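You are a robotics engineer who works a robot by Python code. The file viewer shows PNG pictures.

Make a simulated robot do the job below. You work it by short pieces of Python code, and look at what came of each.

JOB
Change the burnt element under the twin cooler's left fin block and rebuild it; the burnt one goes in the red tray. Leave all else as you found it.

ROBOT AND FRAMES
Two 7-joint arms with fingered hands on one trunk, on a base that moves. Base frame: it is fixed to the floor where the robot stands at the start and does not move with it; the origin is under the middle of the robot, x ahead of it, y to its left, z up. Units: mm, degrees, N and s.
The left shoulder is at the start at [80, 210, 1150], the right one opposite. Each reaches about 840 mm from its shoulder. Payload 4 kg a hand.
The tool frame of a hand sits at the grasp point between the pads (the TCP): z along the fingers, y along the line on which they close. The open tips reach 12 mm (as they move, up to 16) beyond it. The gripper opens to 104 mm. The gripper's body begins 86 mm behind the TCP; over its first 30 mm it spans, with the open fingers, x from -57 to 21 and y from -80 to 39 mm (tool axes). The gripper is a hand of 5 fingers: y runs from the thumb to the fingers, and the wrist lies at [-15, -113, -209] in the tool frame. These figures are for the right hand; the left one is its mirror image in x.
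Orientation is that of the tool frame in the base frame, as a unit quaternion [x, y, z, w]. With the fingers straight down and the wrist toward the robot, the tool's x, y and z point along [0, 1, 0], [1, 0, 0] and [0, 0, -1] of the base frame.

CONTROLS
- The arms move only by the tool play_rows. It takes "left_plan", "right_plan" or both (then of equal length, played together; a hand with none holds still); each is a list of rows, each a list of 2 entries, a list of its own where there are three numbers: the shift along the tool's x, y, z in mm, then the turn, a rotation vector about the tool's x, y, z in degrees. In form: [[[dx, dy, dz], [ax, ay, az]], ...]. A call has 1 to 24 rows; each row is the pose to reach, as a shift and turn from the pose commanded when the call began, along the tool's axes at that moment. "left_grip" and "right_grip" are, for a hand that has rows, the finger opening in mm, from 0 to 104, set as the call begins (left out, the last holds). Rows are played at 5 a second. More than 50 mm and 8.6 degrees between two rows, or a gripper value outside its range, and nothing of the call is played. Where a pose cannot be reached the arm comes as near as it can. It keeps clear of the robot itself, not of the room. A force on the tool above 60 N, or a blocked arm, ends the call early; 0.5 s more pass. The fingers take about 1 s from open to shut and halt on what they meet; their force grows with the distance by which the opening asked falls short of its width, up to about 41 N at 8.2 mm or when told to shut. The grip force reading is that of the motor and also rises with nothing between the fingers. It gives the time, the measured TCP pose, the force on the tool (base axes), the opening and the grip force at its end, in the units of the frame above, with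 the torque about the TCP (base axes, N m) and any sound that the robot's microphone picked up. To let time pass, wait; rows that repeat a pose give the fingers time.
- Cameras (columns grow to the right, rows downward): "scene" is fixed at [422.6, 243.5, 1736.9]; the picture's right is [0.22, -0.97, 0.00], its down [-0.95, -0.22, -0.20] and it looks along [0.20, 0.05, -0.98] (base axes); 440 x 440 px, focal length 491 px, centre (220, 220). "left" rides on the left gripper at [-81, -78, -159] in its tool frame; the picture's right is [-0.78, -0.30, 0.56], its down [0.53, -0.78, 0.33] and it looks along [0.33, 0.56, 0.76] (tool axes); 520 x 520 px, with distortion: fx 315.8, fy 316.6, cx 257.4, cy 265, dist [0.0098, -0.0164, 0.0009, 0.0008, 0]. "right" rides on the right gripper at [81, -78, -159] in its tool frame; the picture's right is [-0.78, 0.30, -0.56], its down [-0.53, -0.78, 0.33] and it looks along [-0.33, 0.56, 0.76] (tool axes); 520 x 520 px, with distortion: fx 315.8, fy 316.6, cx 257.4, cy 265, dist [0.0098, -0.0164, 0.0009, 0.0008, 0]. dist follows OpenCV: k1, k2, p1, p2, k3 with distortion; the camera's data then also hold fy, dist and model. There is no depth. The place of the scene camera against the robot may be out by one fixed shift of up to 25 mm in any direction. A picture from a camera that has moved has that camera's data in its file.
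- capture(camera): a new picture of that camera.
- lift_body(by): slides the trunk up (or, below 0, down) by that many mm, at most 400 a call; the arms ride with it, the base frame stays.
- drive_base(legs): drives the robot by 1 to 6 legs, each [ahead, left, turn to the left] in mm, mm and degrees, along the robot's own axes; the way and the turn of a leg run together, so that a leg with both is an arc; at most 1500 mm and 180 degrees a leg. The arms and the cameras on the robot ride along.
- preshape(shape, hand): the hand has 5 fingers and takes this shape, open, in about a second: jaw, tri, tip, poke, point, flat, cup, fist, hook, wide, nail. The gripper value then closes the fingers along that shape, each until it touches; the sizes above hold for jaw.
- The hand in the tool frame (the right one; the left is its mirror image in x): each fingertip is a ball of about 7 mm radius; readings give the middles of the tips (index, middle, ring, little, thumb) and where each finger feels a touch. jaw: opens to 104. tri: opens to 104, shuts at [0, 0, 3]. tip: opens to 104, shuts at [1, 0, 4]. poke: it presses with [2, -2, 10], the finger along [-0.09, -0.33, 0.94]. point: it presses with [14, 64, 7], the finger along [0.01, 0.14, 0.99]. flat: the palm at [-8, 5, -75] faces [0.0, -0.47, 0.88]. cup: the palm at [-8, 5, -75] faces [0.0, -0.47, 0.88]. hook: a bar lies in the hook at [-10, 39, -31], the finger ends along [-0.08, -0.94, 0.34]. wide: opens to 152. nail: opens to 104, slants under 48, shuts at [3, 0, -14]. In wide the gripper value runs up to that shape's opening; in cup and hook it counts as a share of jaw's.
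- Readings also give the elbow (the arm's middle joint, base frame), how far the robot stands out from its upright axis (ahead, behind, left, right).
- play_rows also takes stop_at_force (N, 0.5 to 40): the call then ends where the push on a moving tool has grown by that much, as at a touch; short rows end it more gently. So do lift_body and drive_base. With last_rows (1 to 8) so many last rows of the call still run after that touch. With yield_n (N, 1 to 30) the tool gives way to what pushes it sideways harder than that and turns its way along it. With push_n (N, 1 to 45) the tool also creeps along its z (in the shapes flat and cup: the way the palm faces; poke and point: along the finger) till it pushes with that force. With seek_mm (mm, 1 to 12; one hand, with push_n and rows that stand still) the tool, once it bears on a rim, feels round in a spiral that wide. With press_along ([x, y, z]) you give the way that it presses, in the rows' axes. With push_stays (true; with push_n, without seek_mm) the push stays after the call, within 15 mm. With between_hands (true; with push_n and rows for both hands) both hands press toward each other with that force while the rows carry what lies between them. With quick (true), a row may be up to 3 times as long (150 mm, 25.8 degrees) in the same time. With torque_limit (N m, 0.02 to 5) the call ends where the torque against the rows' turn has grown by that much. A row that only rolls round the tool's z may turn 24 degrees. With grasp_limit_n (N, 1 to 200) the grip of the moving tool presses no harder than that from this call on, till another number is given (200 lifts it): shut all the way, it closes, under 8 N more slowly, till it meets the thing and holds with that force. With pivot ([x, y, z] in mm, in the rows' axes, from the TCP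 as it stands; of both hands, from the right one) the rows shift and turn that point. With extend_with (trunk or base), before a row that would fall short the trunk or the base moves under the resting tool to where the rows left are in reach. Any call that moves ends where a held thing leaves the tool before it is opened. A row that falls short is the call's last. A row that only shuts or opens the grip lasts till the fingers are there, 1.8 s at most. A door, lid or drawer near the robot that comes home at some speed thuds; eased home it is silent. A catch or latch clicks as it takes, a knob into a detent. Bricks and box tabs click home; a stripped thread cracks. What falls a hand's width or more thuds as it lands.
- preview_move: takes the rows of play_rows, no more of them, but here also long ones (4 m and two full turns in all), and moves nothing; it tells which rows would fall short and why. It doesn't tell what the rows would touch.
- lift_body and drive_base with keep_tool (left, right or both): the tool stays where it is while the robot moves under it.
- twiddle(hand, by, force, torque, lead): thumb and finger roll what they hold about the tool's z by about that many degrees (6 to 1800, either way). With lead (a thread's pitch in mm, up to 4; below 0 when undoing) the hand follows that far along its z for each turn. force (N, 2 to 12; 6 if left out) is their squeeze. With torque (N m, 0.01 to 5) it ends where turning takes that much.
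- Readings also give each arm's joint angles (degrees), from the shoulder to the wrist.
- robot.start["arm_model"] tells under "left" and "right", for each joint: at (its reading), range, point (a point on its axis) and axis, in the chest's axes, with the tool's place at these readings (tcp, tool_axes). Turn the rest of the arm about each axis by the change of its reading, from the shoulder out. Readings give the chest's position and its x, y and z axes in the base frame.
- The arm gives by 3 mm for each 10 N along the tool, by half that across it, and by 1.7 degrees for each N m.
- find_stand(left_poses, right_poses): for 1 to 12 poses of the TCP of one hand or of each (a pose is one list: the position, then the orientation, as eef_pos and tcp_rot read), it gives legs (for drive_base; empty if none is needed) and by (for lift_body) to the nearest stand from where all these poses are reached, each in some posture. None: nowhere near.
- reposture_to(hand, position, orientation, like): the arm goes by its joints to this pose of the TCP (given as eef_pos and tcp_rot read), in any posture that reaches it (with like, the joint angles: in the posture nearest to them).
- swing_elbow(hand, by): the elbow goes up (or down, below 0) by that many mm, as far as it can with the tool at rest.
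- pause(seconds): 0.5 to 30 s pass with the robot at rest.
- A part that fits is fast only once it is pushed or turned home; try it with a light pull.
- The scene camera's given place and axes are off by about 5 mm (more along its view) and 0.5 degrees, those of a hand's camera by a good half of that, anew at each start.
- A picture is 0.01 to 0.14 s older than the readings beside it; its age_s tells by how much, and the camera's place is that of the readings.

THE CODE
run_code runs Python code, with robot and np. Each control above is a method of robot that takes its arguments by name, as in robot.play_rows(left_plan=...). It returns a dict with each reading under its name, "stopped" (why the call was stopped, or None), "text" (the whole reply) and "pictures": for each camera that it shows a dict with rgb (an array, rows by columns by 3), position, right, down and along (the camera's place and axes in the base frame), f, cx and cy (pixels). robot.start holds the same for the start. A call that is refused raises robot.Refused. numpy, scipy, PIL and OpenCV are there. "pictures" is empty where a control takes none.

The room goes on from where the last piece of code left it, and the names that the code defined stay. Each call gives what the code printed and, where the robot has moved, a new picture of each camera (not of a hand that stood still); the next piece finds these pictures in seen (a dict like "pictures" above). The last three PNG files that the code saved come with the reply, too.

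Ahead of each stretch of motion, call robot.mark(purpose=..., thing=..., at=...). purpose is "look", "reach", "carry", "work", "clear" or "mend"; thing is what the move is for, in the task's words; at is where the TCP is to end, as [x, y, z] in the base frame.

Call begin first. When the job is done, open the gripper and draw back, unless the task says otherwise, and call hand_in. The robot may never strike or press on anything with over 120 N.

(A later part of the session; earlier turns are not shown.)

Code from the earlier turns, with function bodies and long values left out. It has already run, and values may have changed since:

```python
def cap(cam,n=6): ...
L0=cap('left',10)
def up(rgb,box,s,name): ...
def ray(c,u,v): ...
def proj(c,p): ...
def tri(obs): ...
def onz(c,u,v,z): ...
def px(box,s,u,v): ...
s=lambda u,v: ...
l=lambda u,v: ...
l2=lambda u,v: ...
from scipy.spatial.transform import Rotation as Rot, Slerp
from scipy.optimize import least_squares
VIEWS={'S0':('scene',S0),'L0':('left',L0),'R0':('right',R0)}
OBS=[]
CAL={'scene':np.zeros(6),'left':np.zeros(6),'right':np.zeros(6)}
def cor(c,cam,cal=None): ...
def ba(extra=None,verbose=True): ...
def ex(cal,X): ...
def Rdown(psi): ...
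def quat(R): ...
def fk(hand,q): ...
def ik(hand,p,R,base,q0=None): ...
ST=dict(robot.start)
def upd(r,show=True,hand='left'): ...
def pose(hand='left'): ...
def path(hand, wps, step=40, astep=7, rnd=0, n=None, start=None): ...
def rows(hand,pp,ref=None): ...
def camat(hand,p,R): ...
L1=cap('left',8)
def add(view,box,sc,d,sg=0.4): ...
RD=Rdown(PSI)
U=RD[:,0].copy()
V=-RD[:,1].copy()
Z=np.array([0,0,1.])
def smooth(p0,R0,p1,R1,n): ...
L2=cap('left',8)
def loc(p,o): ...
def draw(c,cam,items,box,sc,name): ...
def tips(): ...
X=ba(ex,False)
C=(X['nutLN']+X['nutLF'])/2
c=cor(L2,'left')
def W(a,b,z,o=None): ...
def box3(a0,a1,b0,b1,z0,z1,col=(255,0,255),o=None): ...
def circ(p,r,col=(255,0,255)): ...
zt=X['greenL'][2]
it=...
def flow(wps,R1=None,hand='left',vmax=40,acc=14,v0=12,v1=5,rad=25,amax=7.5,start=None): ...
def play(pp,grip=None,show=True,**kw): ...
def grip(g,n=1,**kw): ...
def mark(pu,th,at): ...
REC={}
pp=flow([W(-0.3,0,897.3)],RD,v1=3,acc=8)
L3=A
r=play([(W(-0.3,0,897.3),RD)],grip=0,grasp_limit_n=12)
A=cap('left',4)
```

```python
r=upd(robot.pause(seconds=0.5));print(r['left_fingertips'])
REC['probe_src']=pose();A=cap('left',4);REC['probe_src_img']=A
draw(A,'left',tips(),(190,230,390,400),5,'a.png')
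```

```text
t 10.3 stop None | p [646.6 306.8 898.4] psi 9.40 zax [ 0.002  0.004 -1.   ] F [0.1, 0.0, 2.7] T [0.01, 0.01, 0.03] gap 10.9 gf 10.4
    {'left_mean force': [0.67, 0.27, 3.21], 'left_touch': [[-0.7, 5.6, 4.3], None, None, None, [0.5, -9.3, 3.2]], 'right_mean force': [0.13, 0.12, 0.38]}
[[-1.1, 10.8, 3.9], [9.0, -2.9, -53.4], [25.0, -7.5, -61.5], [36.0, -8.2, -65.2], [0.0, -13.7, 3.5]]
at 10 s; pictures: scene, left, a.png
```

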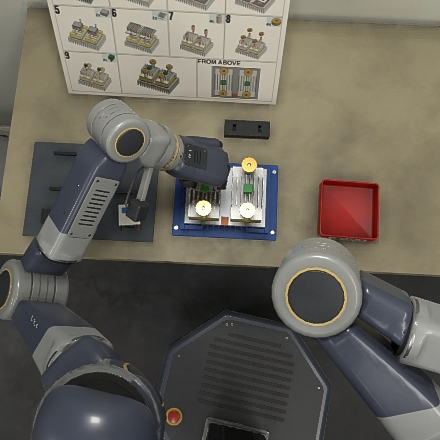

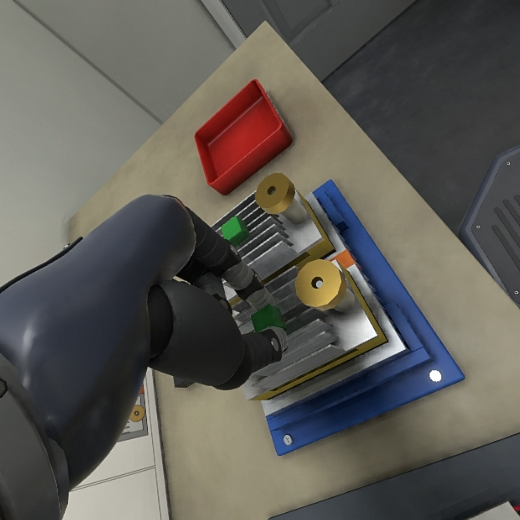

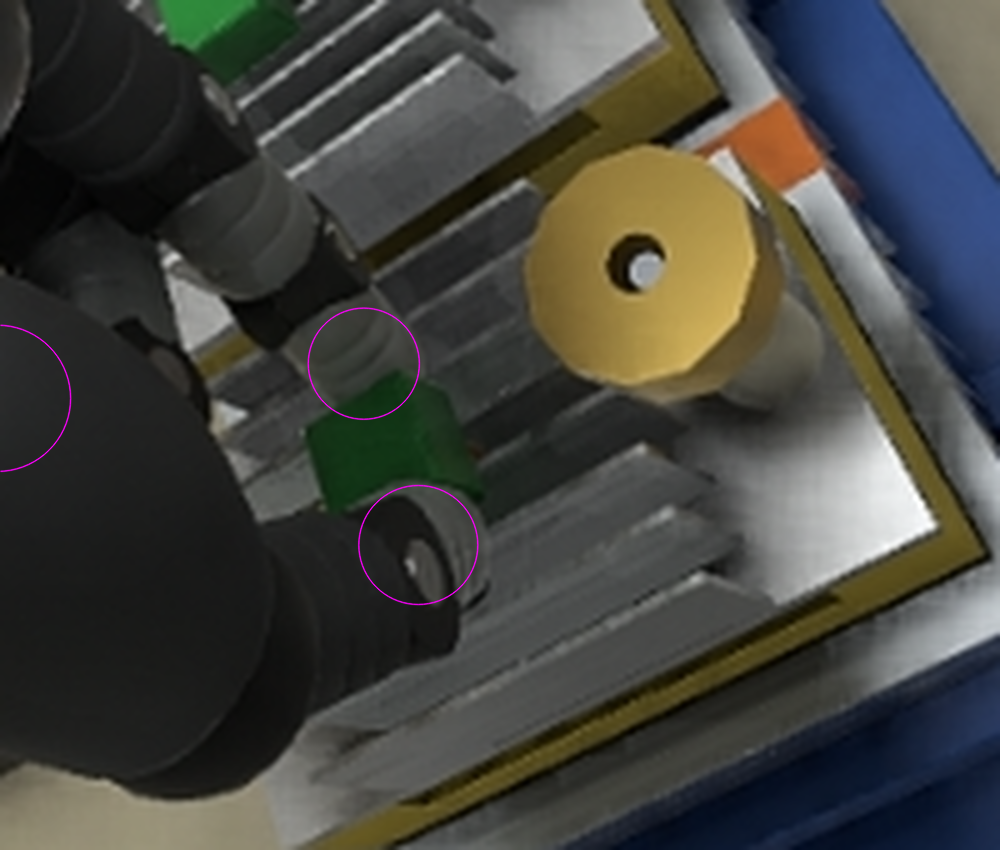

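```python
p0=np.array(robot.start['left_eef_pos']);R0_=Rot.from_quat(robot.start['left_tcp_rot']).as_matrix();c0=robot.start['pictures']['left']
print(R0_.T@(c0['position']-p0),R0_.T@c0['right'],R0_.T@c0['down'],R0_.T@c0['along'])
def Rc(c):
    R=np.array([c['right'],c['down'],c['along']],float).T;a,_,b=np.linalg.svd(R);return a@b
for nm,c_,pz in (('L2',L2,None),('L3',L3,None),('A',A,pose())):
    print(nm,c_['position'],c_['along'])
p,R=pose();print(R.T@(A['position']-p),R.T@Rc(A))
print(px((190,230),5,648,264),proj(cor(L3,'left'),X['nutLN']),proj(cor(L3,'left'),X['screwNL']),proj(cor(L3,'left'),X['screwFL']))
print(px((190,230),5,636,264),proj(cor(A,'left'),X['nutLN']),proj(cor(A,'left'),X['screwNL']),proj(cor(A,'left'),X['screwFL']))
def blob(c,u,v,r=9,ch=0,bright=True):
    g=c['rgb'][...,ch].astype(float);u0,v0=int(round(u)),int(round(v));w=g[v0-r:v0+r+1,u0-r:u0+r+1]
    if not bright: w=-w
    bg=np.median(np.r_[w[0],w[-1],w[:,0],w[:,-1]]);w=np.clip((w-bg)/(0.5*(w.max()-bg)),0,1);w[w<0.25]=0
    yy,xx=np.mgrid[-r:r+1,-r:r+1];return np.array([u0+(w*xx).sum()/w.sum(),v0+(w*yy).sum()/w.sum()]).round(2)
for c_ in (L2,L3,A):
    for k in('screwNL','screwFL'):
        q=proj(cor(c_,'left'),X[k]);print(k,q.round(2),blob(c_,*q))
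```

```text
[ -81.22685698  -77.52685698 -160.27577531] [-0.7763135  -0.2956135   0.55681728] [ 0.53457068 -0.77672932  0.33294318] [0.33407733 0.55617733 0.76104232]
L2 [ 555.1  369.8 1108.9] [ 0.4184 -0.4912 -0.764 ]
L3 [ 554.2  372.6 1058.8] [ 0.4146 -0.5014 -0.7595]
A [ 552.5  370.8 1058. ] [ 0.4237 -0.4894 -0.7622]
[ -82.00843138  -79.12444376 -159.48952813] [[-0.77488974  0.5352298   0.33626619]
 [-0.29609615 -0.77736742  0.55500177]
 [ 0.55845587  0.33049805  0.76085352]]
(319.2, 282.4) [317.90164856 283.67292818] [435.25961849 377.19650425] [288.81583114 442.10210751]
(316.8, 282.4) [316.59751017 282.59656147] [434.30680765 375.44498302] [288.00294942 438.99717272]
screwNL [444.64 380.61] [444.7  380.54]
screwFL [315.72 435.37] [315.91 435.77]
screwNL [435.26 377.2 ] [436.96 376.68]
screwFL [288.82 442.1 ] [288.8  442.43]
screwNL [434.31 375.44] [434.96 375.49]
screwFL [288. 439.] [287.1  439.75]
at 10 s; pictures: none, as the robot has not moved
```

```python
CT=np.array([-81.,-78,-159]);_R=np.array([[-0.7763,-0.2956,0.5568],[0.5346,-0.7767,0.3329],[0.3341,0.5562,0.7610]]).T
_a,_,_b=np.linalg.svd(_R);CR=_a@_b
def tool_from_cam(c):
    R=Rc(c)@CR.T;return np.array(c['position'])-R@CT,R
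CMD=[np.array([645.9,307.5,897.6]),RD.copy()];LOG=[]
def cmd(): return CMD[0].copy(),CMD[1].copy()
def report(r):
    p,R=pose();e=p-CMD[0];er=np.degrees(Rot.from_matrix(R@CMD[1].T).as_rotvec())
    s_='t %.1f stop=%s cmd %s meas-cmd %s rot %s F %s T %s gap %s gf %s'%(r['time_s'],r.get('stopped'),CMD[0].round(1),e.round(1),er.round(2),r.get('left_mean force',r['left_wrist_force']),r['left_ft_torque'],r['left_finger_gap'],r['left_grasp_force'])
    print(s_)
    if 'left' in r['pictures']:
        p2,R2=tool_from_cam(r['pictures']['left']);print('   cam-cmd',(p2-CMD[0]).round(1),np.degrees(Rot.from_matrix(R2@CMD[1].T).as_rotvec()).round(2))
    ex_={k:v for k,v in r.items() if k not in robot.start and 'joints allow' not in k and 'mean force' not in k}
    if ex_: print('   ',ex_)
def play(pp,grip=None,**kw):
    assert len(pp)<=24,len(pp)
    a=dict(left_plan=rows('left',pp,cmd()),**kw)
    if grip is not None: a['left_grip']=float(grip)
    r=upd(robot.play_rows(**a),False)
    if r.get('stopped') or 'push_n' in kw or 'yield_n' in kw:
        print('planned end',pp[-1][0].round(1));CMD[0]=pose()[0];CMD[1]=pp[-1][1].copy()
    else: CMD[0],CMD[1]=np.array(pp[-1][0],float),pp[-1][1].copy()
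    report(r);return r
def go(wps,R1=None,grip=None,hold=0,fk_={},**kw):
    pp=flow(wps,R1,start=cmd(),**fk_);pp+=[pp[-1]]*hold
    return play(pp,grip,**kw)
def stay(n=1,grip=None,**kw): return play([cmd()]*n,grip,**kw)
def toolcam(p,R):
    c=dict(c0);c['position']=p+R@CT;c['right'],c['down'],c['along']=(R@CR).T;return c
def snap(name,n=4):
    c=cap('left',n);c['cmd']=cmd();c['tips']=ST['left_fingertips'];REC[name]=c;return c
REC['probe_src']=cmd();A['cmd']=cmd();REC['probe_src_img']=A
mark('carry','green probe to its holder',(800.7,285.2,826))
p=cmd()[0]
r=go([(p+25*Z,7),p+58*Z],fk_=dict(v0=4,v1=10))
A=snap('probe_up');up(A['rgb'],(190,230,390,400),5,'a.png')
```

```text
t 12.1 stop=None cmd [645.9 307.5 955.6] meas-cmd [-1.5  0.3 -0.8] rot [ 0.24 -0.1   0.15] F [0.4, 0.1, 0.3] T [-0.01, -0.03, -0.01] gap 10.3 gf 12.2
    {'left_touch': [[-1.1, 6.2, 4.1], None, None, None, [0.3, -10.1, 2.9]], 'heard': 'pop'}
at 12 s; pictures: scene, left, a.png
```

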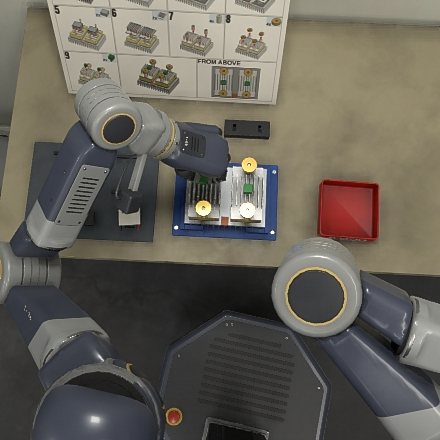

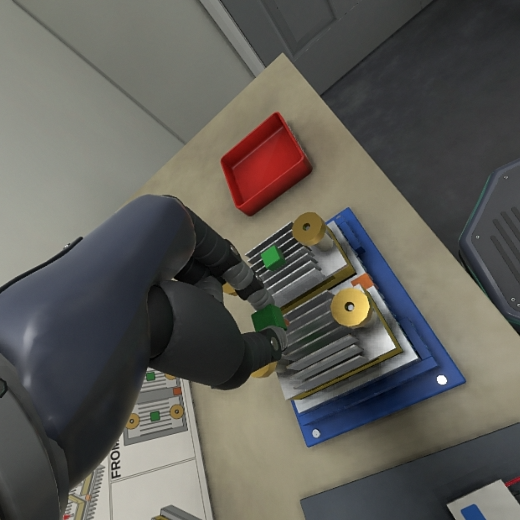

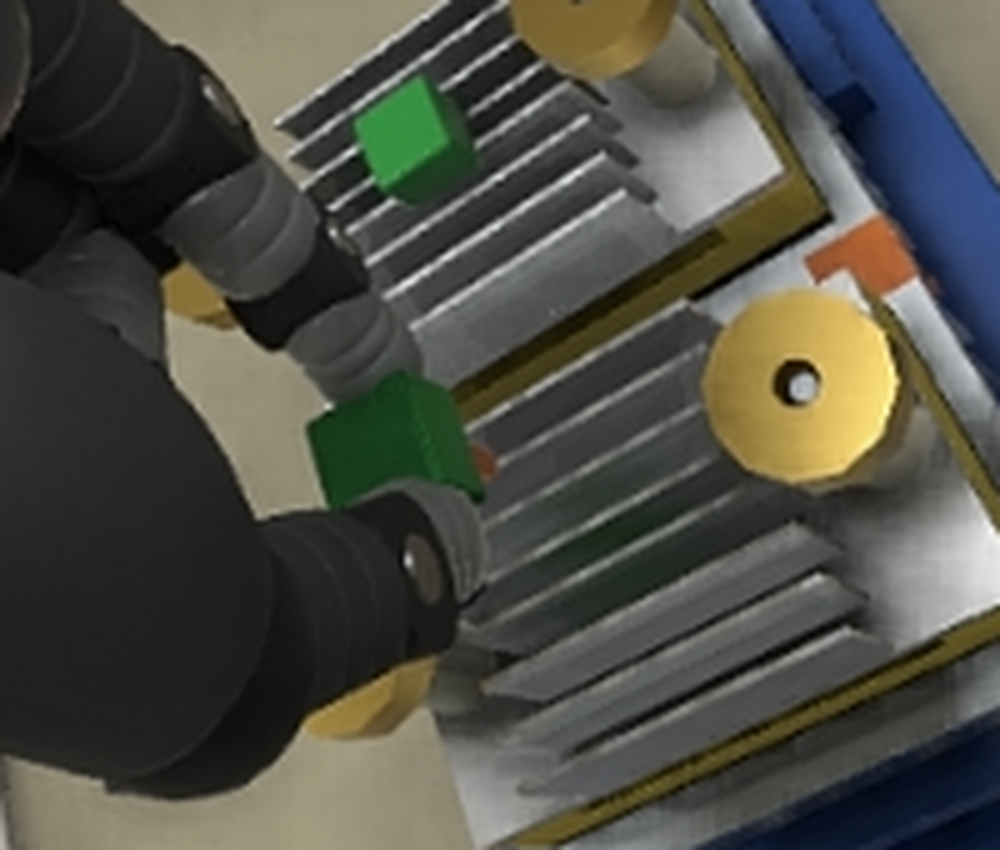

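```python
def drawT(c,items,box,sc,name):
    # items in tool frame
    q=toolcam(np.zeros(3),np.eye(3));q['rgb']=c['rgb'];draw(q,'left',items,box,sc,name)
def tbox(a0,a1,b0,b1,z0,z1,col=(255,0,255)):
    it=[]
    for z in(z0,z1): it.append(([np.array([a,b,z],float) for a,b in[(a0,b0),(a1,b0),(a1,b1),(a0,b1),(a0,b0)]],col))
    for a in(a0,a1):
        for b in(b0,b1): it.append(([np.array([a,b,z0],float),np.array([a,b,z1],float)],col))
    return it
TC=cor(toolcam(np.zeros(3),np.eye(3)),'left')
for u,v in[(307,428),(404,370)]: print(onz(TC,*px((190,230),5,u,v),0.5))
print(onz(TC,*px((190,230),5,485,497),12))
for z in(22,24,26,28): print(z,onz(TC,*px((190,230),5,497,463),z),onz(TC,*px((190,230),5,488,446),z))
drawT(A,[(np.array(t,float),(255,0,255),7) for t in ST['left_fingertips']]+tbox(-6.5,8.5,-8.8,5.2,0.5,12,(255,255,0))+tbox(-3,5,-3.8,0.2,12,25,(0,255,255)),(235,285,315,365),12,'a.png')
up(L1['rgb'],(475,80,520,145),14,'b.png')
```

```text
[7.8 6.5 0.5]
[-7.3  6.2  0.5]
[-6.3 -8.1 12. ]
22 [-5.3 -0.8 22. ] [-5.   1.8 22. ]
24 [-4.5  0.  24. ] [-4.2  2.7 24. ]
26 [-3.6  0.9 26. ] [-3.4  3.6 26. ]
28 [-2.8  1.7 28. ] [-2.5  4.5 28. ]
at 12 s; pictures: a.png, b.png
```

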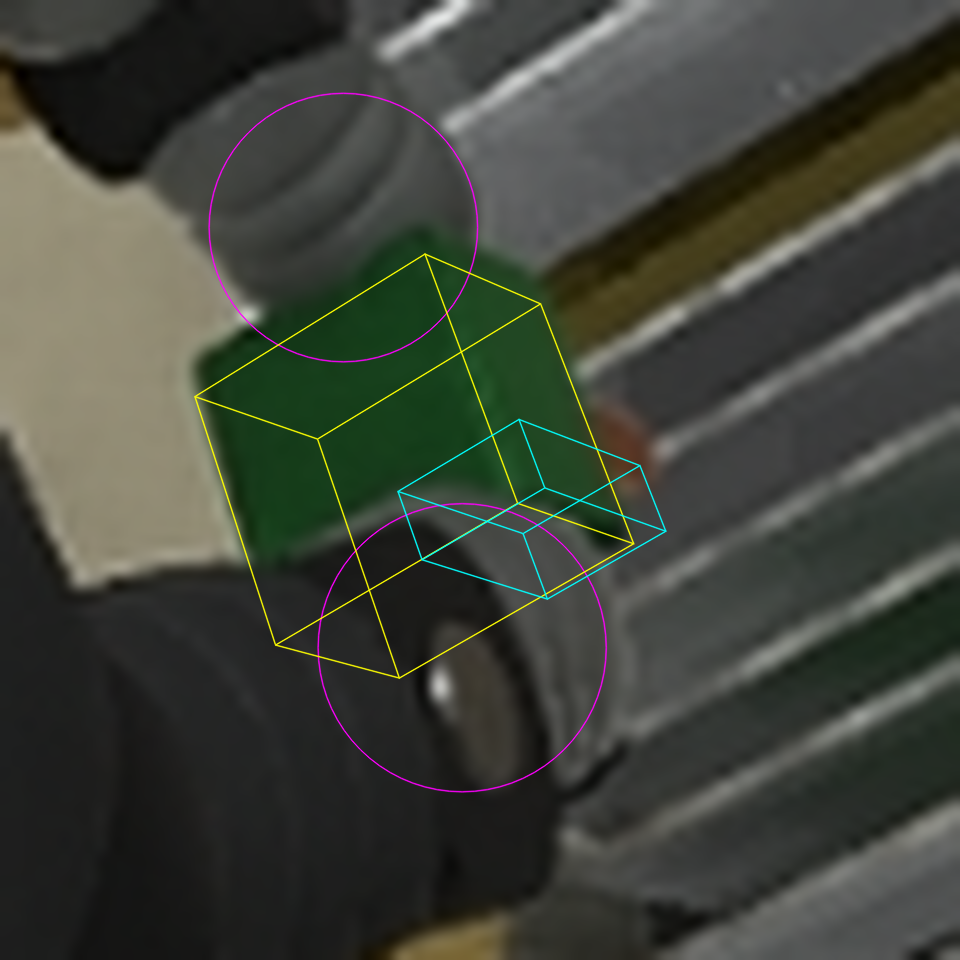

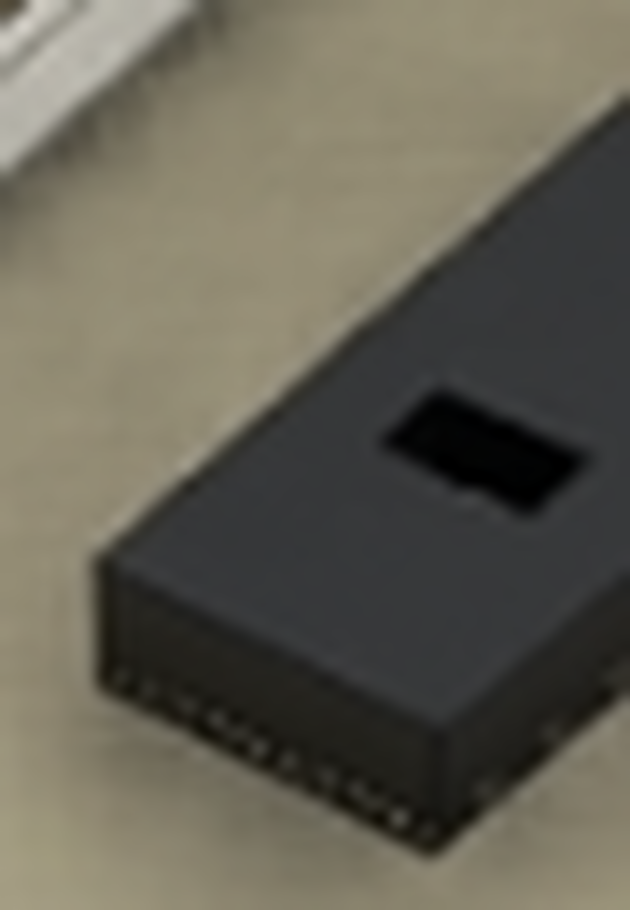

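```python
c=cor(L1,'left');print([loc(onz(c,*px((475,80),14,u,v),813.5),C) for u,v in[(380,440),(440,386),(592,460),(531,518)]])
H=X['holderL'].copy();H[2]=0;H=H-0.3*U-0.9*V
r=go([W(-45,0,955,H),W(0,0,885,H),W(0,0,850,H)],fk_=dict(rad=35))
A=snap('hold_hover');print(ST['left_joint angles'])
it=[([W(a,b,813.5,X['holderL']*[1,1,0]) for a,b in[(-6,-3.5),(6,-3.5),(6,3.5),(-6,3.5),(-6,-3.5)]],(255,0,255))]
draw(A,'left',it,(220,240,380,400),6,'a.png')
```

```text
[array([154.4, -45. , 813.5]), array([154.6, -50.6, 813.5]), array([140.7, -50.4, 813.5]), array([140.3, -44.6, 813.5])]
t 14.3 stop=None cmd [800.5 284.3 850. ] meas-cmd [-1.6  1.5  0.4] rot [0.23 0.02 0.04] F [-0.1, -0.2, -0.1] T [0.02, -0.02, 0.02] gap 11.1 gf 12.0
    {'left_touch': [[-0.8, 6.5, 3.8], None, None, None, [-0.5, -9.4, 2.4]]}
[31.2, 63.2, -56.9, 55.6, 82.8, -83.4, -66.9]
at 14 s; pictures: scene, left, a.png
```

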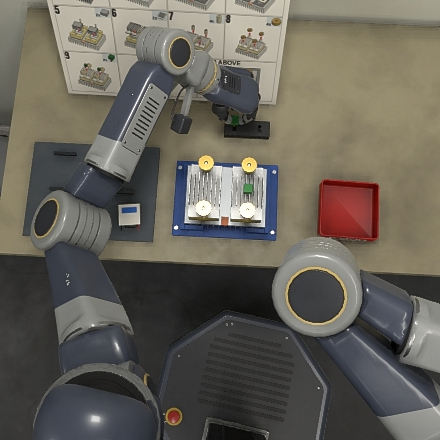

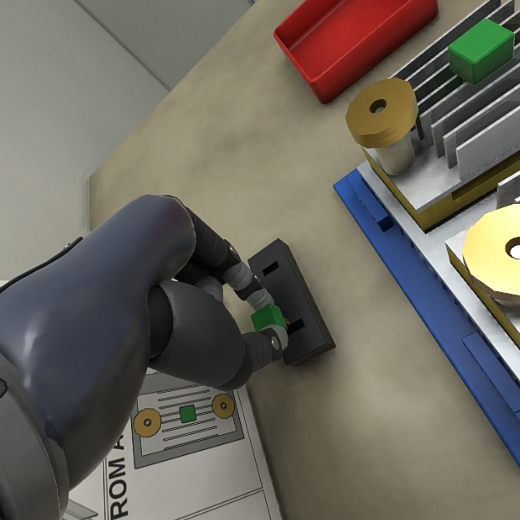

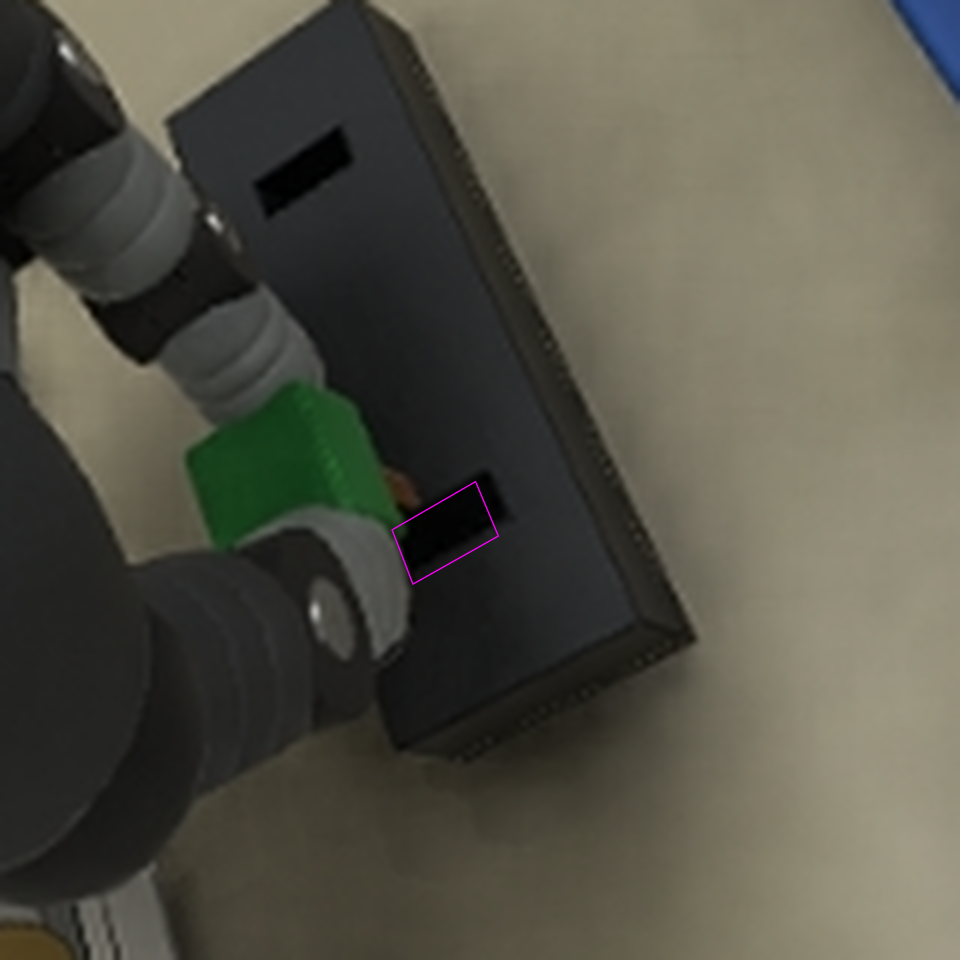

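```python
VIEWS['L4']=('left',A)
add('L4',(220,240),6,dict(holderL=(452,522),holderR=(303.5,171.5)),0.3)
add('L4',(0,0),1,dict(nutRF=(378,106.5)),0.6)
up(A['rgb'],(330,0,520,320),4,'a.png')
B=REC['probe_up'];VIEWS['L5']=('left',B)
add('L5',(190,230),5,dict(nutLN=(798,382),greenR=(403,126)),0.3)
for vn in('L2','L3','L5'):
    c_=VIEWS[vn][1]
    for k in('screwNL','screwFL'):
        q=blob(c_,*proj(cor(c_,'left'),X[k]));add(vn,(0,0),1,{k:q},0.3)
DV={}
def corv(vn,cal=None,dv=None):
    cam,c=VIEWS[vn];q=cor(c,cam,cal);d=(DV if dv is None else dv).get(vn)
    if d is not None:
        q['position']=q['position']+d[:3];M=Rot.from_rotvec(np.radians(d[3:])).as_matrix()
        for k in('right','down','along'): q[k]=M@q[k]
    return q
def fproj(c,P_):
    q=(np.asarray(P_)-c['position'])@np.array([c['right'],c['down'],c['along']]).T;x=q[...,0]/q[...,2];y=q[...,1]/q[...,2]
    k1,k2,p1,p2,_=c.get('dist',np.zeros(5));r2=x*x+y*y;f=1+k1*r2+k2*r2*r2
    return np.stack([c['f']*(x*f+2*p1*x*y+p2*(r2+2*x*x))+c['cx'],c.get('fy',c['f'])*(y*f+p1*(r2+2*y*y)+2*p2*x*y)+c['cy']],-1)
def ba2(extra=None,verbose=True):
    names=sorted({o[1] for o in OBS if sum(p[1]==o[1] for p in OBS)>1})
    ob=[o for o in OBS if o[1] in names];vs=[v for v in VIEWS if VIEWS[v][0]!='scene']
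    X0=[X[n] if n in X else tri([(corv(v),a,b) for v,k,a,b,_ in ob if k==n])[0] for n in names]
    sig={'scene':[12,12,12,.4,.4,.4],'left':[2,2,2,.3,.3,.3],'right':[2,2,2,.3,.3,.3]}
    G={v:[o for o in ob if o[0]==v] for v in VIEWS};ob=[o for v in G for o in G[v]]
    G={v:(np.array([names.index(o[1]) for o in g]),np.array([o[2:4] for o in g]),np.array([o[4] for o in g])) for v,g in G.items() if g}
    nv=len(vs)*6
    def un(x): return {'scene':x[:6],'left':x[6:12],'right':x[12:18]},dict(zip(vs,x[18:18+nv].reshape(-1,6))),x[18+nv:].reshape(-1,3)
    def f(x):
        cal,dv,XX=un(x);res=[]
        for v,(ix,uv,sg) in G.items(): res.append(((fproj(corv(v,cal,dv),XX[ix])-uv)/sg[:,None]).ravel())
        for k in cal: res.append(cal[k]/sig[k])
        for v in dv: res.append(dv[v]/[.6,.6,.6,.13,.13,.13])
        if extra: res.append(np.array(extra(cal,dict(zip(names,XX)))))
        return np.concatenate(res)
    so=least_squares(f,np.r_[CAL['scene'],CAL['left'],CAL['right'],np.ravel([DV.get(v,np.zeros(6)) for v in vs]),np.ravel(X0)],loss='soft_l1',f_scale=1.5)
    cal,dv,XX=un(so.x);CAL.update(cal);DV.update(dv);X.update(dict(zip(names,XX)))
    rr=so.fun[:2*len(ob)].reshape(-1,2)
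    print({k:v.round(2) for k,v in cal.items()},'rms %.2f'%np.sqrt((rr**2).mean()))
    for o,e in zip(ob,rr):
        if np.abs(e).max()>2: print('  big',o[0],o[1],(e*o[4]).round(2))
    if verbose:
        for v in dv: print(v,dv[v].round(2))
        for k in names: print(k,X[k].round(1),loc(X[k],C))
def truetool(vn):
    c=corv(vn);R=Rc(c)@Rc(TCf()).T;return c['position']-R@TCf()['position'],R
def TCf(): return cor(toolcam(np.zeros(3),np.eye(3)),'left')
ba2(ex)
for vn in('L4','L5'):
    p,R=truetool(vn);pc,Rcm=VIEWS[vn][1]['cmd'];print(vn,(p-pc).round(1),np.degrees(Rot.from_matrix(R@Rcm.T).as_rotvec()).round(2))
p,R=truetool('L4');print('slot in tool',R.T@(X['holderL']-p))
TC=TCf()
for u,v in[(307,428),(404,370)]: print(onz(TC,*px((190,230),5,u,v),0.5))
```

```text
{'scene': array([ 9.68,  0.68,  5.33, -0.23,  0.2 ,  0.5 ]), 'left': array([-1.1 ,  2.91,  3.4 , -0.43,  0.06,  0.07]), 'right': array([ 1.28, -1.89, -1.11,  0.15,  0.23, -0.4 ])} rms 0.47
L0 [-0.19  0.42  0.04  0.05 -0.04  0.02]
R0 [ 0.09 -0.03 -0.   -0.06 -0.02  0.03]
L1 [-0.01 -0.21 -0.17 -0.06  0.04  0.02]
R1 [-0.    0.06  0.18  0.   -0.01  0.01]
L2 [-0.58 -0.1   0.44  0.08 -0.03 -0.12]
L3 [ 0.31  0.07 -0.21 -0.02  0.    0.04]
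L4 [-0.02  0.18 -0.14  0.04 -0.01 -0.01]
L5 [ 0.33 -0.36 -0.1  -0.03  0.02  0.06]
boardL [802.  630.8 805.9] [204.5 293.1 805.9]
boardR [868.9 215.1 803.9] [ 203.7 -128.   803.9]
boardTL [ 948.7  652.6 1066. ] [ 352.9  291.  1066. ]
elFL [595.1 468.8 820.3] [-25.8 166.4 820.3]
elFR [606.6 429.9 818.8] [-20.6 126.3 818.8]
elNL [556.7 457.3 819.6] [-65.5 161.3 819.6]
elNR [567.1 419.2 820.2] [-61.3 122.  820.2]
finLn [614.2 331.1 885.8] [-29.   27.5 885.8]
finRn [623.3 277.5 886.1] [-28.6 -26.9 886.1]
greenL [645.8 308.9 899.1] [-1.300e+00  5.000e-01  8.991e+02]
greenR [657.9 234.2 898.7] [ -1.4 -75.2 898.7]
holderL [798.3 285.6 815.6] [145.4 -47.  815.6]
holderR [806.6 236.1 816.5] [145.7 -97.2 816.5]
hsFL [698.  354.3 831.7] [ 57.4  36.9 831.7]
hsNL [585.4 336.  835.4] [-56.7  36.9 835.4]
matFR [728.8 421.6 804.1] [ 98.6  98.4 804.1]
matNR [541.9 390.7 802.5] [-90.8  97.9 802.5]
nutLF [687.  315.8 903.4] [4.040e+01 7.000e-01 9.034e+02]
nutLN [606.  302.2 903.4] [-4.180e+01  3.000e-01  9.034e+02]
nutRF [699.7 240.8 903.4] [ 40.8 -75.4 903.4]
nutRN [618.6 227.3 903.4] [-41.4 -75.7 903.4]
orange [604.5 263.4 835. ] [-49.5 -37.8 835. ]
pedL [546.1 598.4 815.3] [-53.2 302.3 815.3]
pedM [559.2 519.3 815.5] [-53.1 222.1 815.5]
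plFL [690.7 344.8 862.8] [ 48.7  28.7 862.8]
plFR [700.3 289.5 863.4] [ 49.3 -27.4 863.4]
plNL [593.8 328.8 863.7] [-49.5  28.5 863.7]
plNR [603.6 272.7 862.2] [-48.9 -28.5 862.2]
railRF [695.8 481.2 811.4] [ 75.7 162.6 811.4]
railRN [623.9 469.5 811.4] [  2.8 162.5 811.4]
screwFL [696.9 372.8 807.6] [ 59.3  55.3 807.6]
screwFR [726.7 190.6 807.5] [  59.4 -129.2  807.5]
screwNL [578.6 352.8 807.6] [-60.7  54.6 807.6]
screwNR [608.4 170.9 807.6] [ -60.5 -129.7  807.6]
L4 [-0.2  1.8  2.2] [ 0.31 -0.2   0.07]
L5 [-2.2  1.   0. ] [ 0.25 -0.19  0.13]
slot in tool [-2.20432174  0.31961164 36.68019101]
[7.7 6.1 0.5]
[-7.3  5.8  0.5]
at 14 s; pictures: a.png
```

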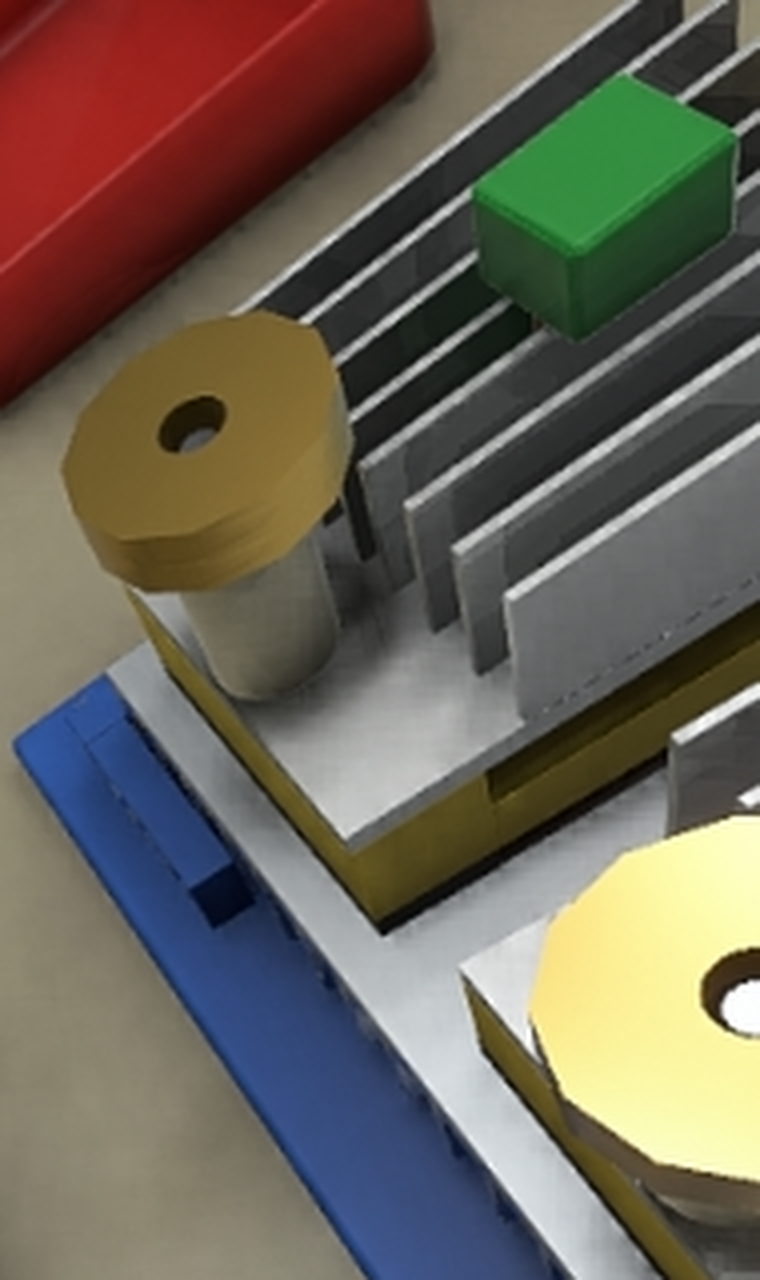

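```python
off=np.array([-1.3,1.1,0.4]);CMD[0]=CMD[0]+off;CMD[1]=Rot.from_rotvec(np.radians([.25,-.1,.1])).as_matrix()@CMD[1]
REC['probe_src']=(REC['probe_src'][0]+off,CMD[1].copy())
p=cmd()[0];q=p-2.4*U-1.2*V
pp=[(p+(q-p)*.6-5*Z,RD),(q-10*Z,RD)]+[(q-d*Z,RD) for d in(13,15.5,18,20.5,23,25,26.5)]
r=play(pp,stop_at_force=3)
A=snap('probe_in_holder');up(A['rgb'],(220,240,380,400),6,'a.png');print(p,pose()[0])
```

```text
planned end [797.1 283.8 823.9]
t 16.5 stop=stopped in row 9 (left hand): the force on the tool changed by as much as was asked; the commanded pose now lies on the row's line, as far along as the tool got cmd [798.5 284.5 828.6] meas-cmd [0. 0. 0.] rot [ 0.24 -0.1   0.04] F [0.5, -0.3, -0.7] T [-0.02, 0.0, 0.03] gap 10.3 gf 12.0
    {'left_touch': [[-0.8, 7.3, 4.2], None, None, None, [-0.2, -10.5, 3.1]], 'stopped in row 9 (left hand)': "the force on the tool changed by as much as was asked; the commanded pose now lies on the row's line, as far along as the tool got"}
[799.24365149 285.35339392 850.4       ] [798.5 284.5 828.6]
at 16 s; pictures: scene, left, a.png
```

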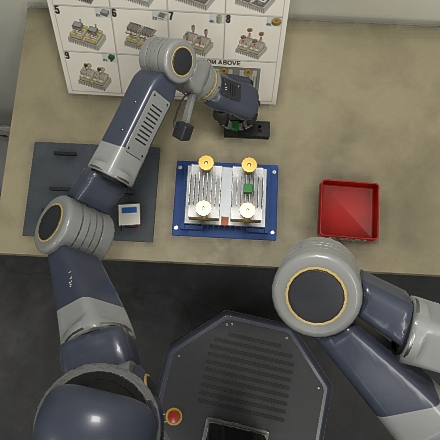

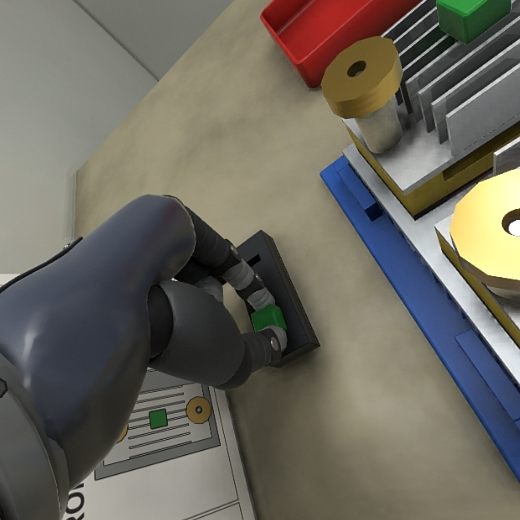

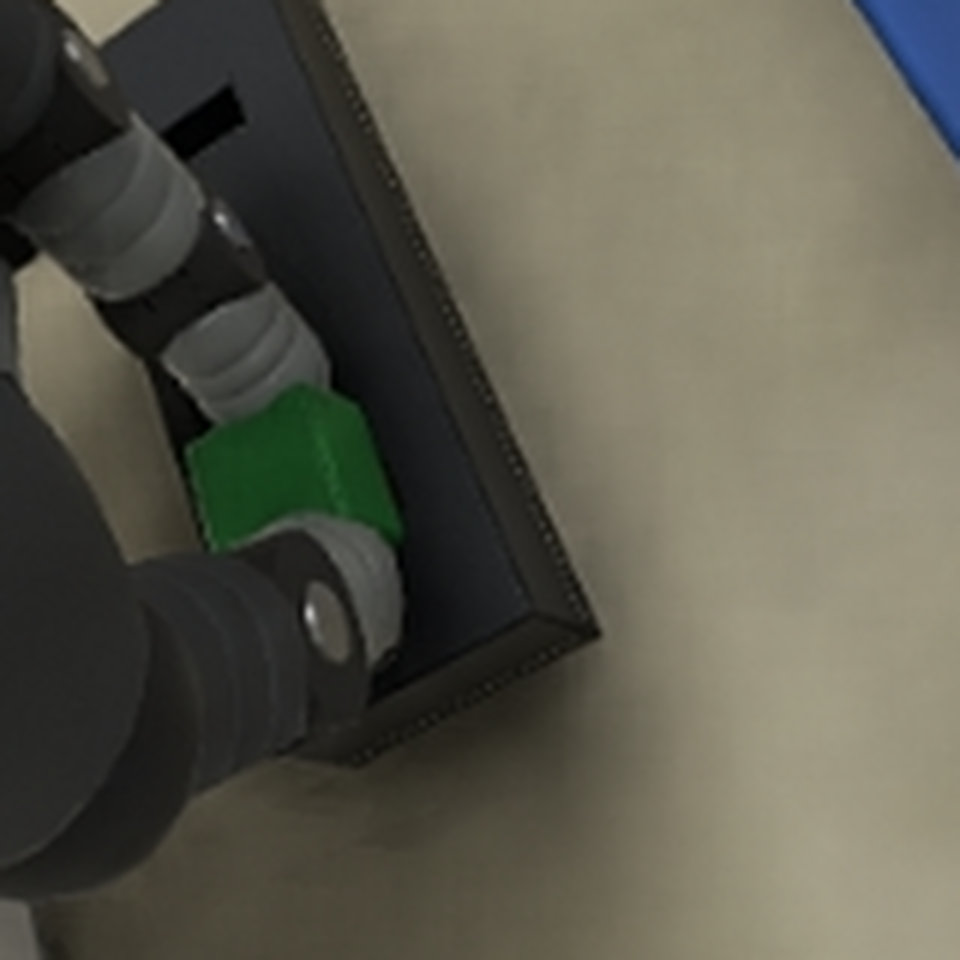

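```python
CMD[0]=np.array([q[0],q[1],828.3]);REC['probe_park']=cmd()
def play(pp,grip=None,**kw):
    assert len(pp)<=24,len(pp)
    a=dict(left_plan=rows('left',pp,cmd()),**kw)
    if grip is not None: a['left_grip']=float(grip)
    p0=cmd()[0]
    r=upd(robot.play_rows(**a),False)
    if r.get('stopped') or 'push_n' in kw or 'yield_n' in kw:
        m=pose()[0];Pn=np.array([p0]+[x[0] for x in pp]);best=None
        for i in range(len(pp)):
            d=Pn[i+1]-Pn[i];t=np.clip((m-Pn[i])@d/max(d@d,1e-9),0,1);c_=Pn[i]+t*d
            if best is None or np.linalg.norm(c_-m)<best[0]: best=(np.linalg.norm(c_-m),c_,pp[i][1])
        print('planned end',pp[-1][0].round(1));CMD[0]=best[1].copy();CMD[1]=best[2].copy()
        if 'push_n' in kw: CMD[0][2]=m[2]-0.3*r['left_wrist_force'][2]
    else: CMD[0],CMD[1]=np.array(pp[-1][0],float),pp[-1][1].copy()
    report(r);return r
def report(r):
    p,R=pose();e=p-CMD[0];er=np.degrees(Rot.from_matrix(R@CMD[1].T).as_rotvec())
    print('t %.1f stop=%s cmd %s meas-cmd %s rot %s F %s T %s gap %s gf %s'%(r['time_s'],r.get('stopped'),CMD[0].round(1),e.round(1),er.round(2),r.get('left_mean force',r['left_wrist_force']),r['left_ft_torque'],r['left_finger_gap'],r['left_grasp_force']))
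    ex_={k:v for k,v in r.items() if k not in robot.start and 'joints allow' not in k and 'mean force' not in k and 'stopped in' not in k}
    if ex_: print('   ',ex_)
C=(X['nutLN']+X['nutLF'])/2;C[2]=0;print(C)
mark('clear','green probe',cmd()[0]+30*Z)
stay(1,grip=26)
mark('reach','far thumb nut of the left fin block',W(41,0,902))
p=cmd()[0]
r=go([p+105*Z,W(41,0,940),W(41,0,922)],grip=None,fk_=dict(rad=40,v0=8))
A=snap('nutF_hover');up(A['rgb'],(200,220,400,420),5,'a.png')
```

```text
[646.47885155 309.03675486   0.        ]
t 18.0 stop=None cmd [797.1 283.8 828.3] meas-cmd [1.4 0.6 0.4] rot [ 0.24 -0.1   0.04] F [0.06, 0.08, 0.33] T [-0.03, -0.02, -0.02] gap 28.0 gf 0.0
    {'left_touch': [[-3.1, 22.6, 11.3], None, None, None, None]}
t 20.3 stop=None cmd [686.9 315.6 922. ] meas-cmd [-0.4  0.4 -0.5] rot [ 0.24 -0.1   0.04] F [-0.7, -0.6, 1.0] T [0.02, 0.0, -0.02] gap 27.0 gf 0.1
at 20 s; pictures: scene, left, a.png
```

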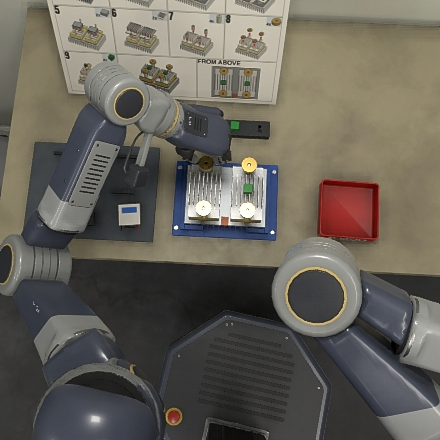

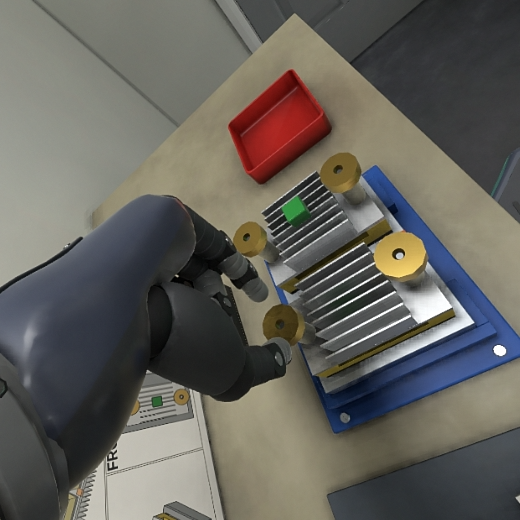

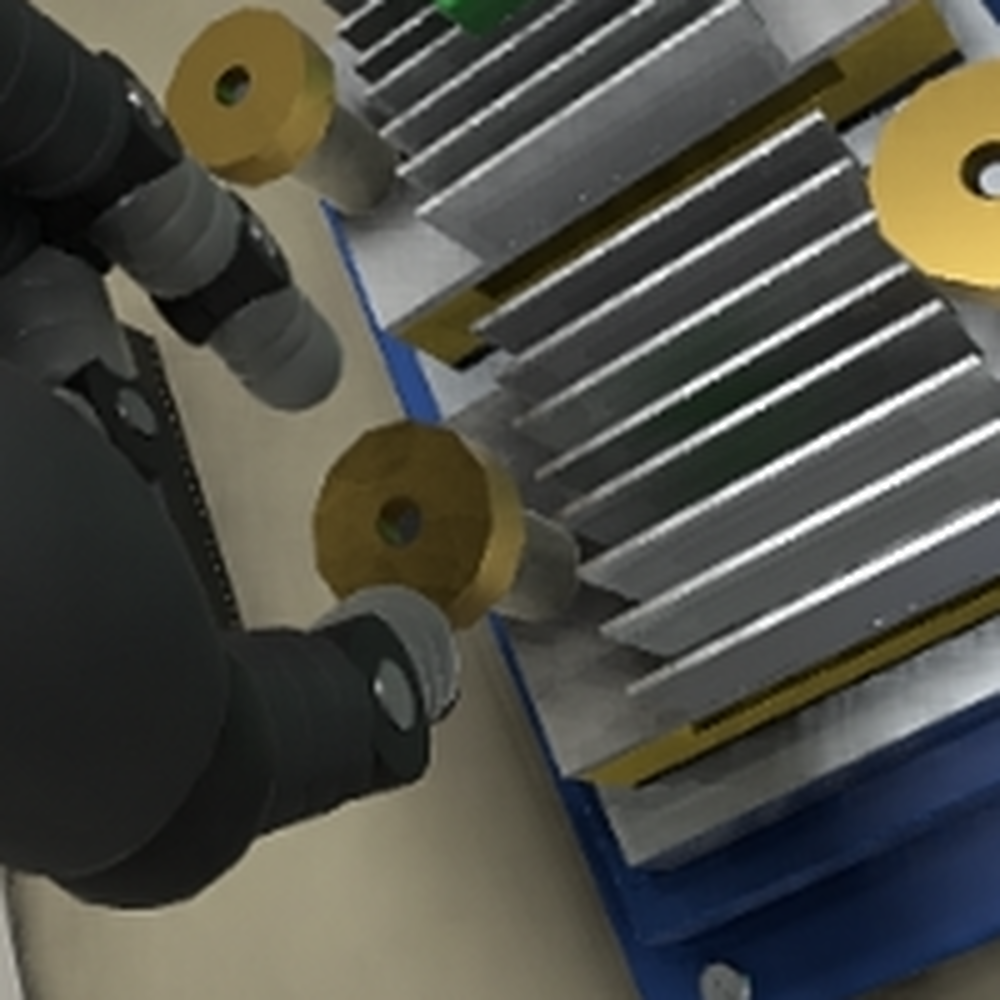

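```python
VIEWS['L6']=('left',A)
add('L6',(200,220),5,dict(nutLF=(399,521),nutRF=(232,85),finRn=(822,113),plFL=(562,776),hsFL=(633,866)),0.35)
up(A['rgb'],(270,140,520,390),4,'a.png')
for k in('screwNL','screwFL'):
    qq=blob(A,*proj(cor(A,'left'),X[k]));add('L6',(0,0),1,{k:qq},0.4)
print([ (k,proj(cor(A,'left'),X[k]).round(1)) for k in('nutLN','nutRN','greenR')])
```

```text
[('nutLN', array([398.9, 251.4])), ('nutRN', array([338.1, 167.2])), ('greenR', array([294. , 205.8]))]
at 20 s; pictures: a.png
```

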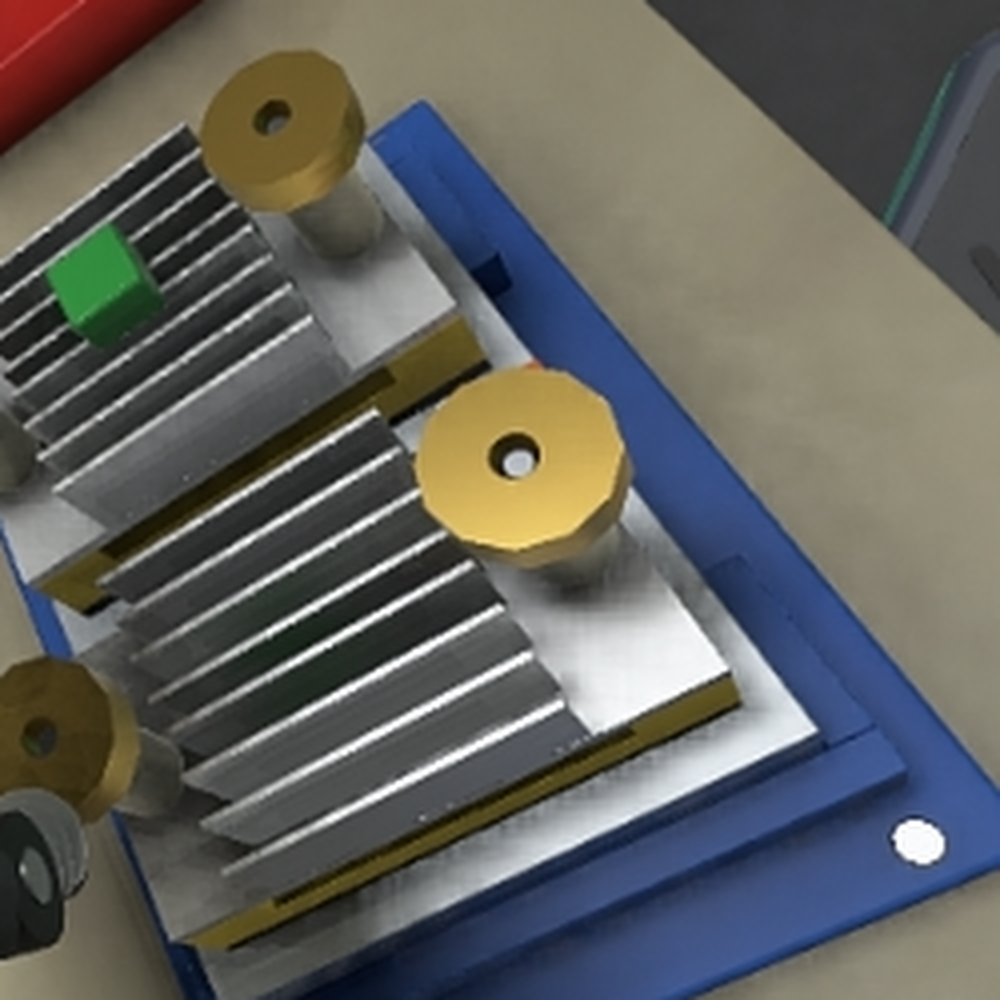

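```python
add('L6',(270,140),4,dict(nutLN=(513,456),nutRN=(273,116),greenR=(92,272),plNL=(727,672),hsNL=(818,735),finLn=(562,702)),0.35)
def ex(cal,X):
    e=[(X['nutLN'][2]-X[k][2])/.2 for k in ('nutLF','nutRN','nutRF')]+[(X['screwNL'][2]-X[k][2])/.2 for k in ('screwNR','screwFL','screwFR')]
    e+=[(X['plNL'][2]-X[k][2])/.3 for k in('plNR','plFL','plFR')]+[(X['hsNL'][2]-X['hsFL'][2])/.3,(X['holderL'][2]-X['holderR'][2])/.3]
    return e
ba2(ex)
p,R=truetool('L6');pc,Rcm=A['cmd'];print((p-pc).round(1),np.degrees(Rot.from_matrix(R@Rcm.T).as_rotvec()).round(2))
print('nut in tool',R.T@(X['nutLF']-p),R.T@(X['nutLN']-p))
drawT(A,[(np.array(t,float),(255,0,255),7) for t in A['tips']],(220,260,320,390),8,'a.png');print(A['tips'])
```

```text
{'scene': array([ 9.63, -0.7 ,  5.03, -0.3 ,  0.21,  0.47]), 'left': array([-1.34,  3.07,  3.72, -0.43,  0.1 ,  0.01]), 'right': array([ 1.41, -2.18, -0.91,  0.13,  0.22, -0.4 ])} rms 0.57
  big L6 greenR [ 0.72 -0.09]
L0 [-0.2   0.42  0.05  0.05 -0.03 -0.  ]
R0 [ 0.09 -0.03 -0.01 -0.06 -0.01  0.03]
L1 [-0.02 -0.18 -0.14 -0.05  0.04 -0.  ]
R1 [ 0.02  0.05  0.19  0.   -0.01  0.02]
L2 [-0.34  0.23  0.43  0.06 -0.02 -0.17]
L3 [ 0.46  0.18 -0.28 -0.03  0.01  0.04]
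L4 [ 0.05  0.22 -0.24  0.04 -0.02 -0.  ]
L5 [ 0.49 -0.23 -0.12 -0.04  0.01  0.09]
L6 [-0.57 -0.79  0.15  0.01  0.02  0.04]
boardL [802.1 630.9 805.7] [205.3 292.6 805.7]
boardR [869.2 215.1 803.8] [ 204.7 -128.5  803.8]
boardTL [ 950.3  653.6 1065.3] [ 355.2  291.3 1065.3]
elFL [595.2 468.8 820. ] [-24.9 166.  820. ]
elFR [606.8 430.  818.5] [-19.7 125.8 818.5]
elNL [556.9 457.4 819.3] [-64.6 160.8 819.3]
elNR [567.4 419.3 819.8] [-60.4 121.5 819.8]
finLn [614.9 331.3 884.4] [-27.6  27.1 884.4]
finRn [623.5 277.8 885.7] [-27.8 -27.2 885.7]
greenL [646.3 309.  898.7] [-2.000e-01 -0.000e+00  8.987e+02]
greenR [658.7 234.2 898.2] [  0.  -75.8 898.2]
holderL [798.3 285.8 815.9] [146.1 -47.3 815.9]
holderR [807.2 236.1 816. ] [146.9 -97.9 816. ]
hsFL [696.3 354.6 833.8] [ 56.5  37.  833.8]
hsNL [586.  336.2 833.8] [-55.4  36.5 833.8]
matFR [729.  421.7 803.8] [ 99.6  97.9 803.8]
matNR [542.1 390.7 802.1] [-89.9  97.4 802.1]
nutLF [687.4 315.9 903.1] [4.150e+01 2.000e-01 9.031e+02]
nutLN [606.4 302.3 903.1] [-4.060e+01 -2.000e-01  9.031e+02]
nutRF [700.1 240.8 903.1] [ 42.  -76.  903.1]
nutRN [618.9 227.3 903.1] [-40.3 -76.3 903.1]
orange [604.8 263.4 834.7] [-48.4 -38.3 834.7]
pedL [546.3 598.5 815. ] [-52.4 301.8 815. ]
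pedM [559.3 519.4 815.1] [-52.2 221.6 815.1]
plFL [691.2 344.6 862.7] [ 49.9  27.9 862.7]
plFR [700.9 289.6 862.7] [ 50.6 -27.9 862.7]
plNL [594.2 329.2 862.7] [-48.3  28.3 862.7]
plNR [603.7 273.  862.6] [-48.  -28.7 862.6]
railRF [696.  481.3 811. ] [ 76.6 162.1 811. ]
railRN [624.1 469.6 811.1] [  3.7 162.1 811.1]
screwFL [697.1 372.8 807.4] [ 60.2  54.8 807.4]
screwFR [727.  190.6 807.3] [  60.4 -129.8  807.3]
screwNL [578.8 352.7 807.3] [-59.8  54.  807.3]
screwNR [608.7 170.9 807.3] [ -59.5 -130.3  807.3]
[0.3 0.1 0.1] [ 0.17 -0.16  0.18]
nut in tool [ 0.1719297  -0.10900317 19.01792798] [-8.19703799e+01  4.61053561e-02  1.87791422e+01]
[[0.5, 20.4, 3.3], [7.7, -4.3, -48.5], [24.7, -7.6, -56.0], [35.6, -7.6, -61.4], [0.0, -21.0, 2.6]]
at 20 s; pictures: a.png
```

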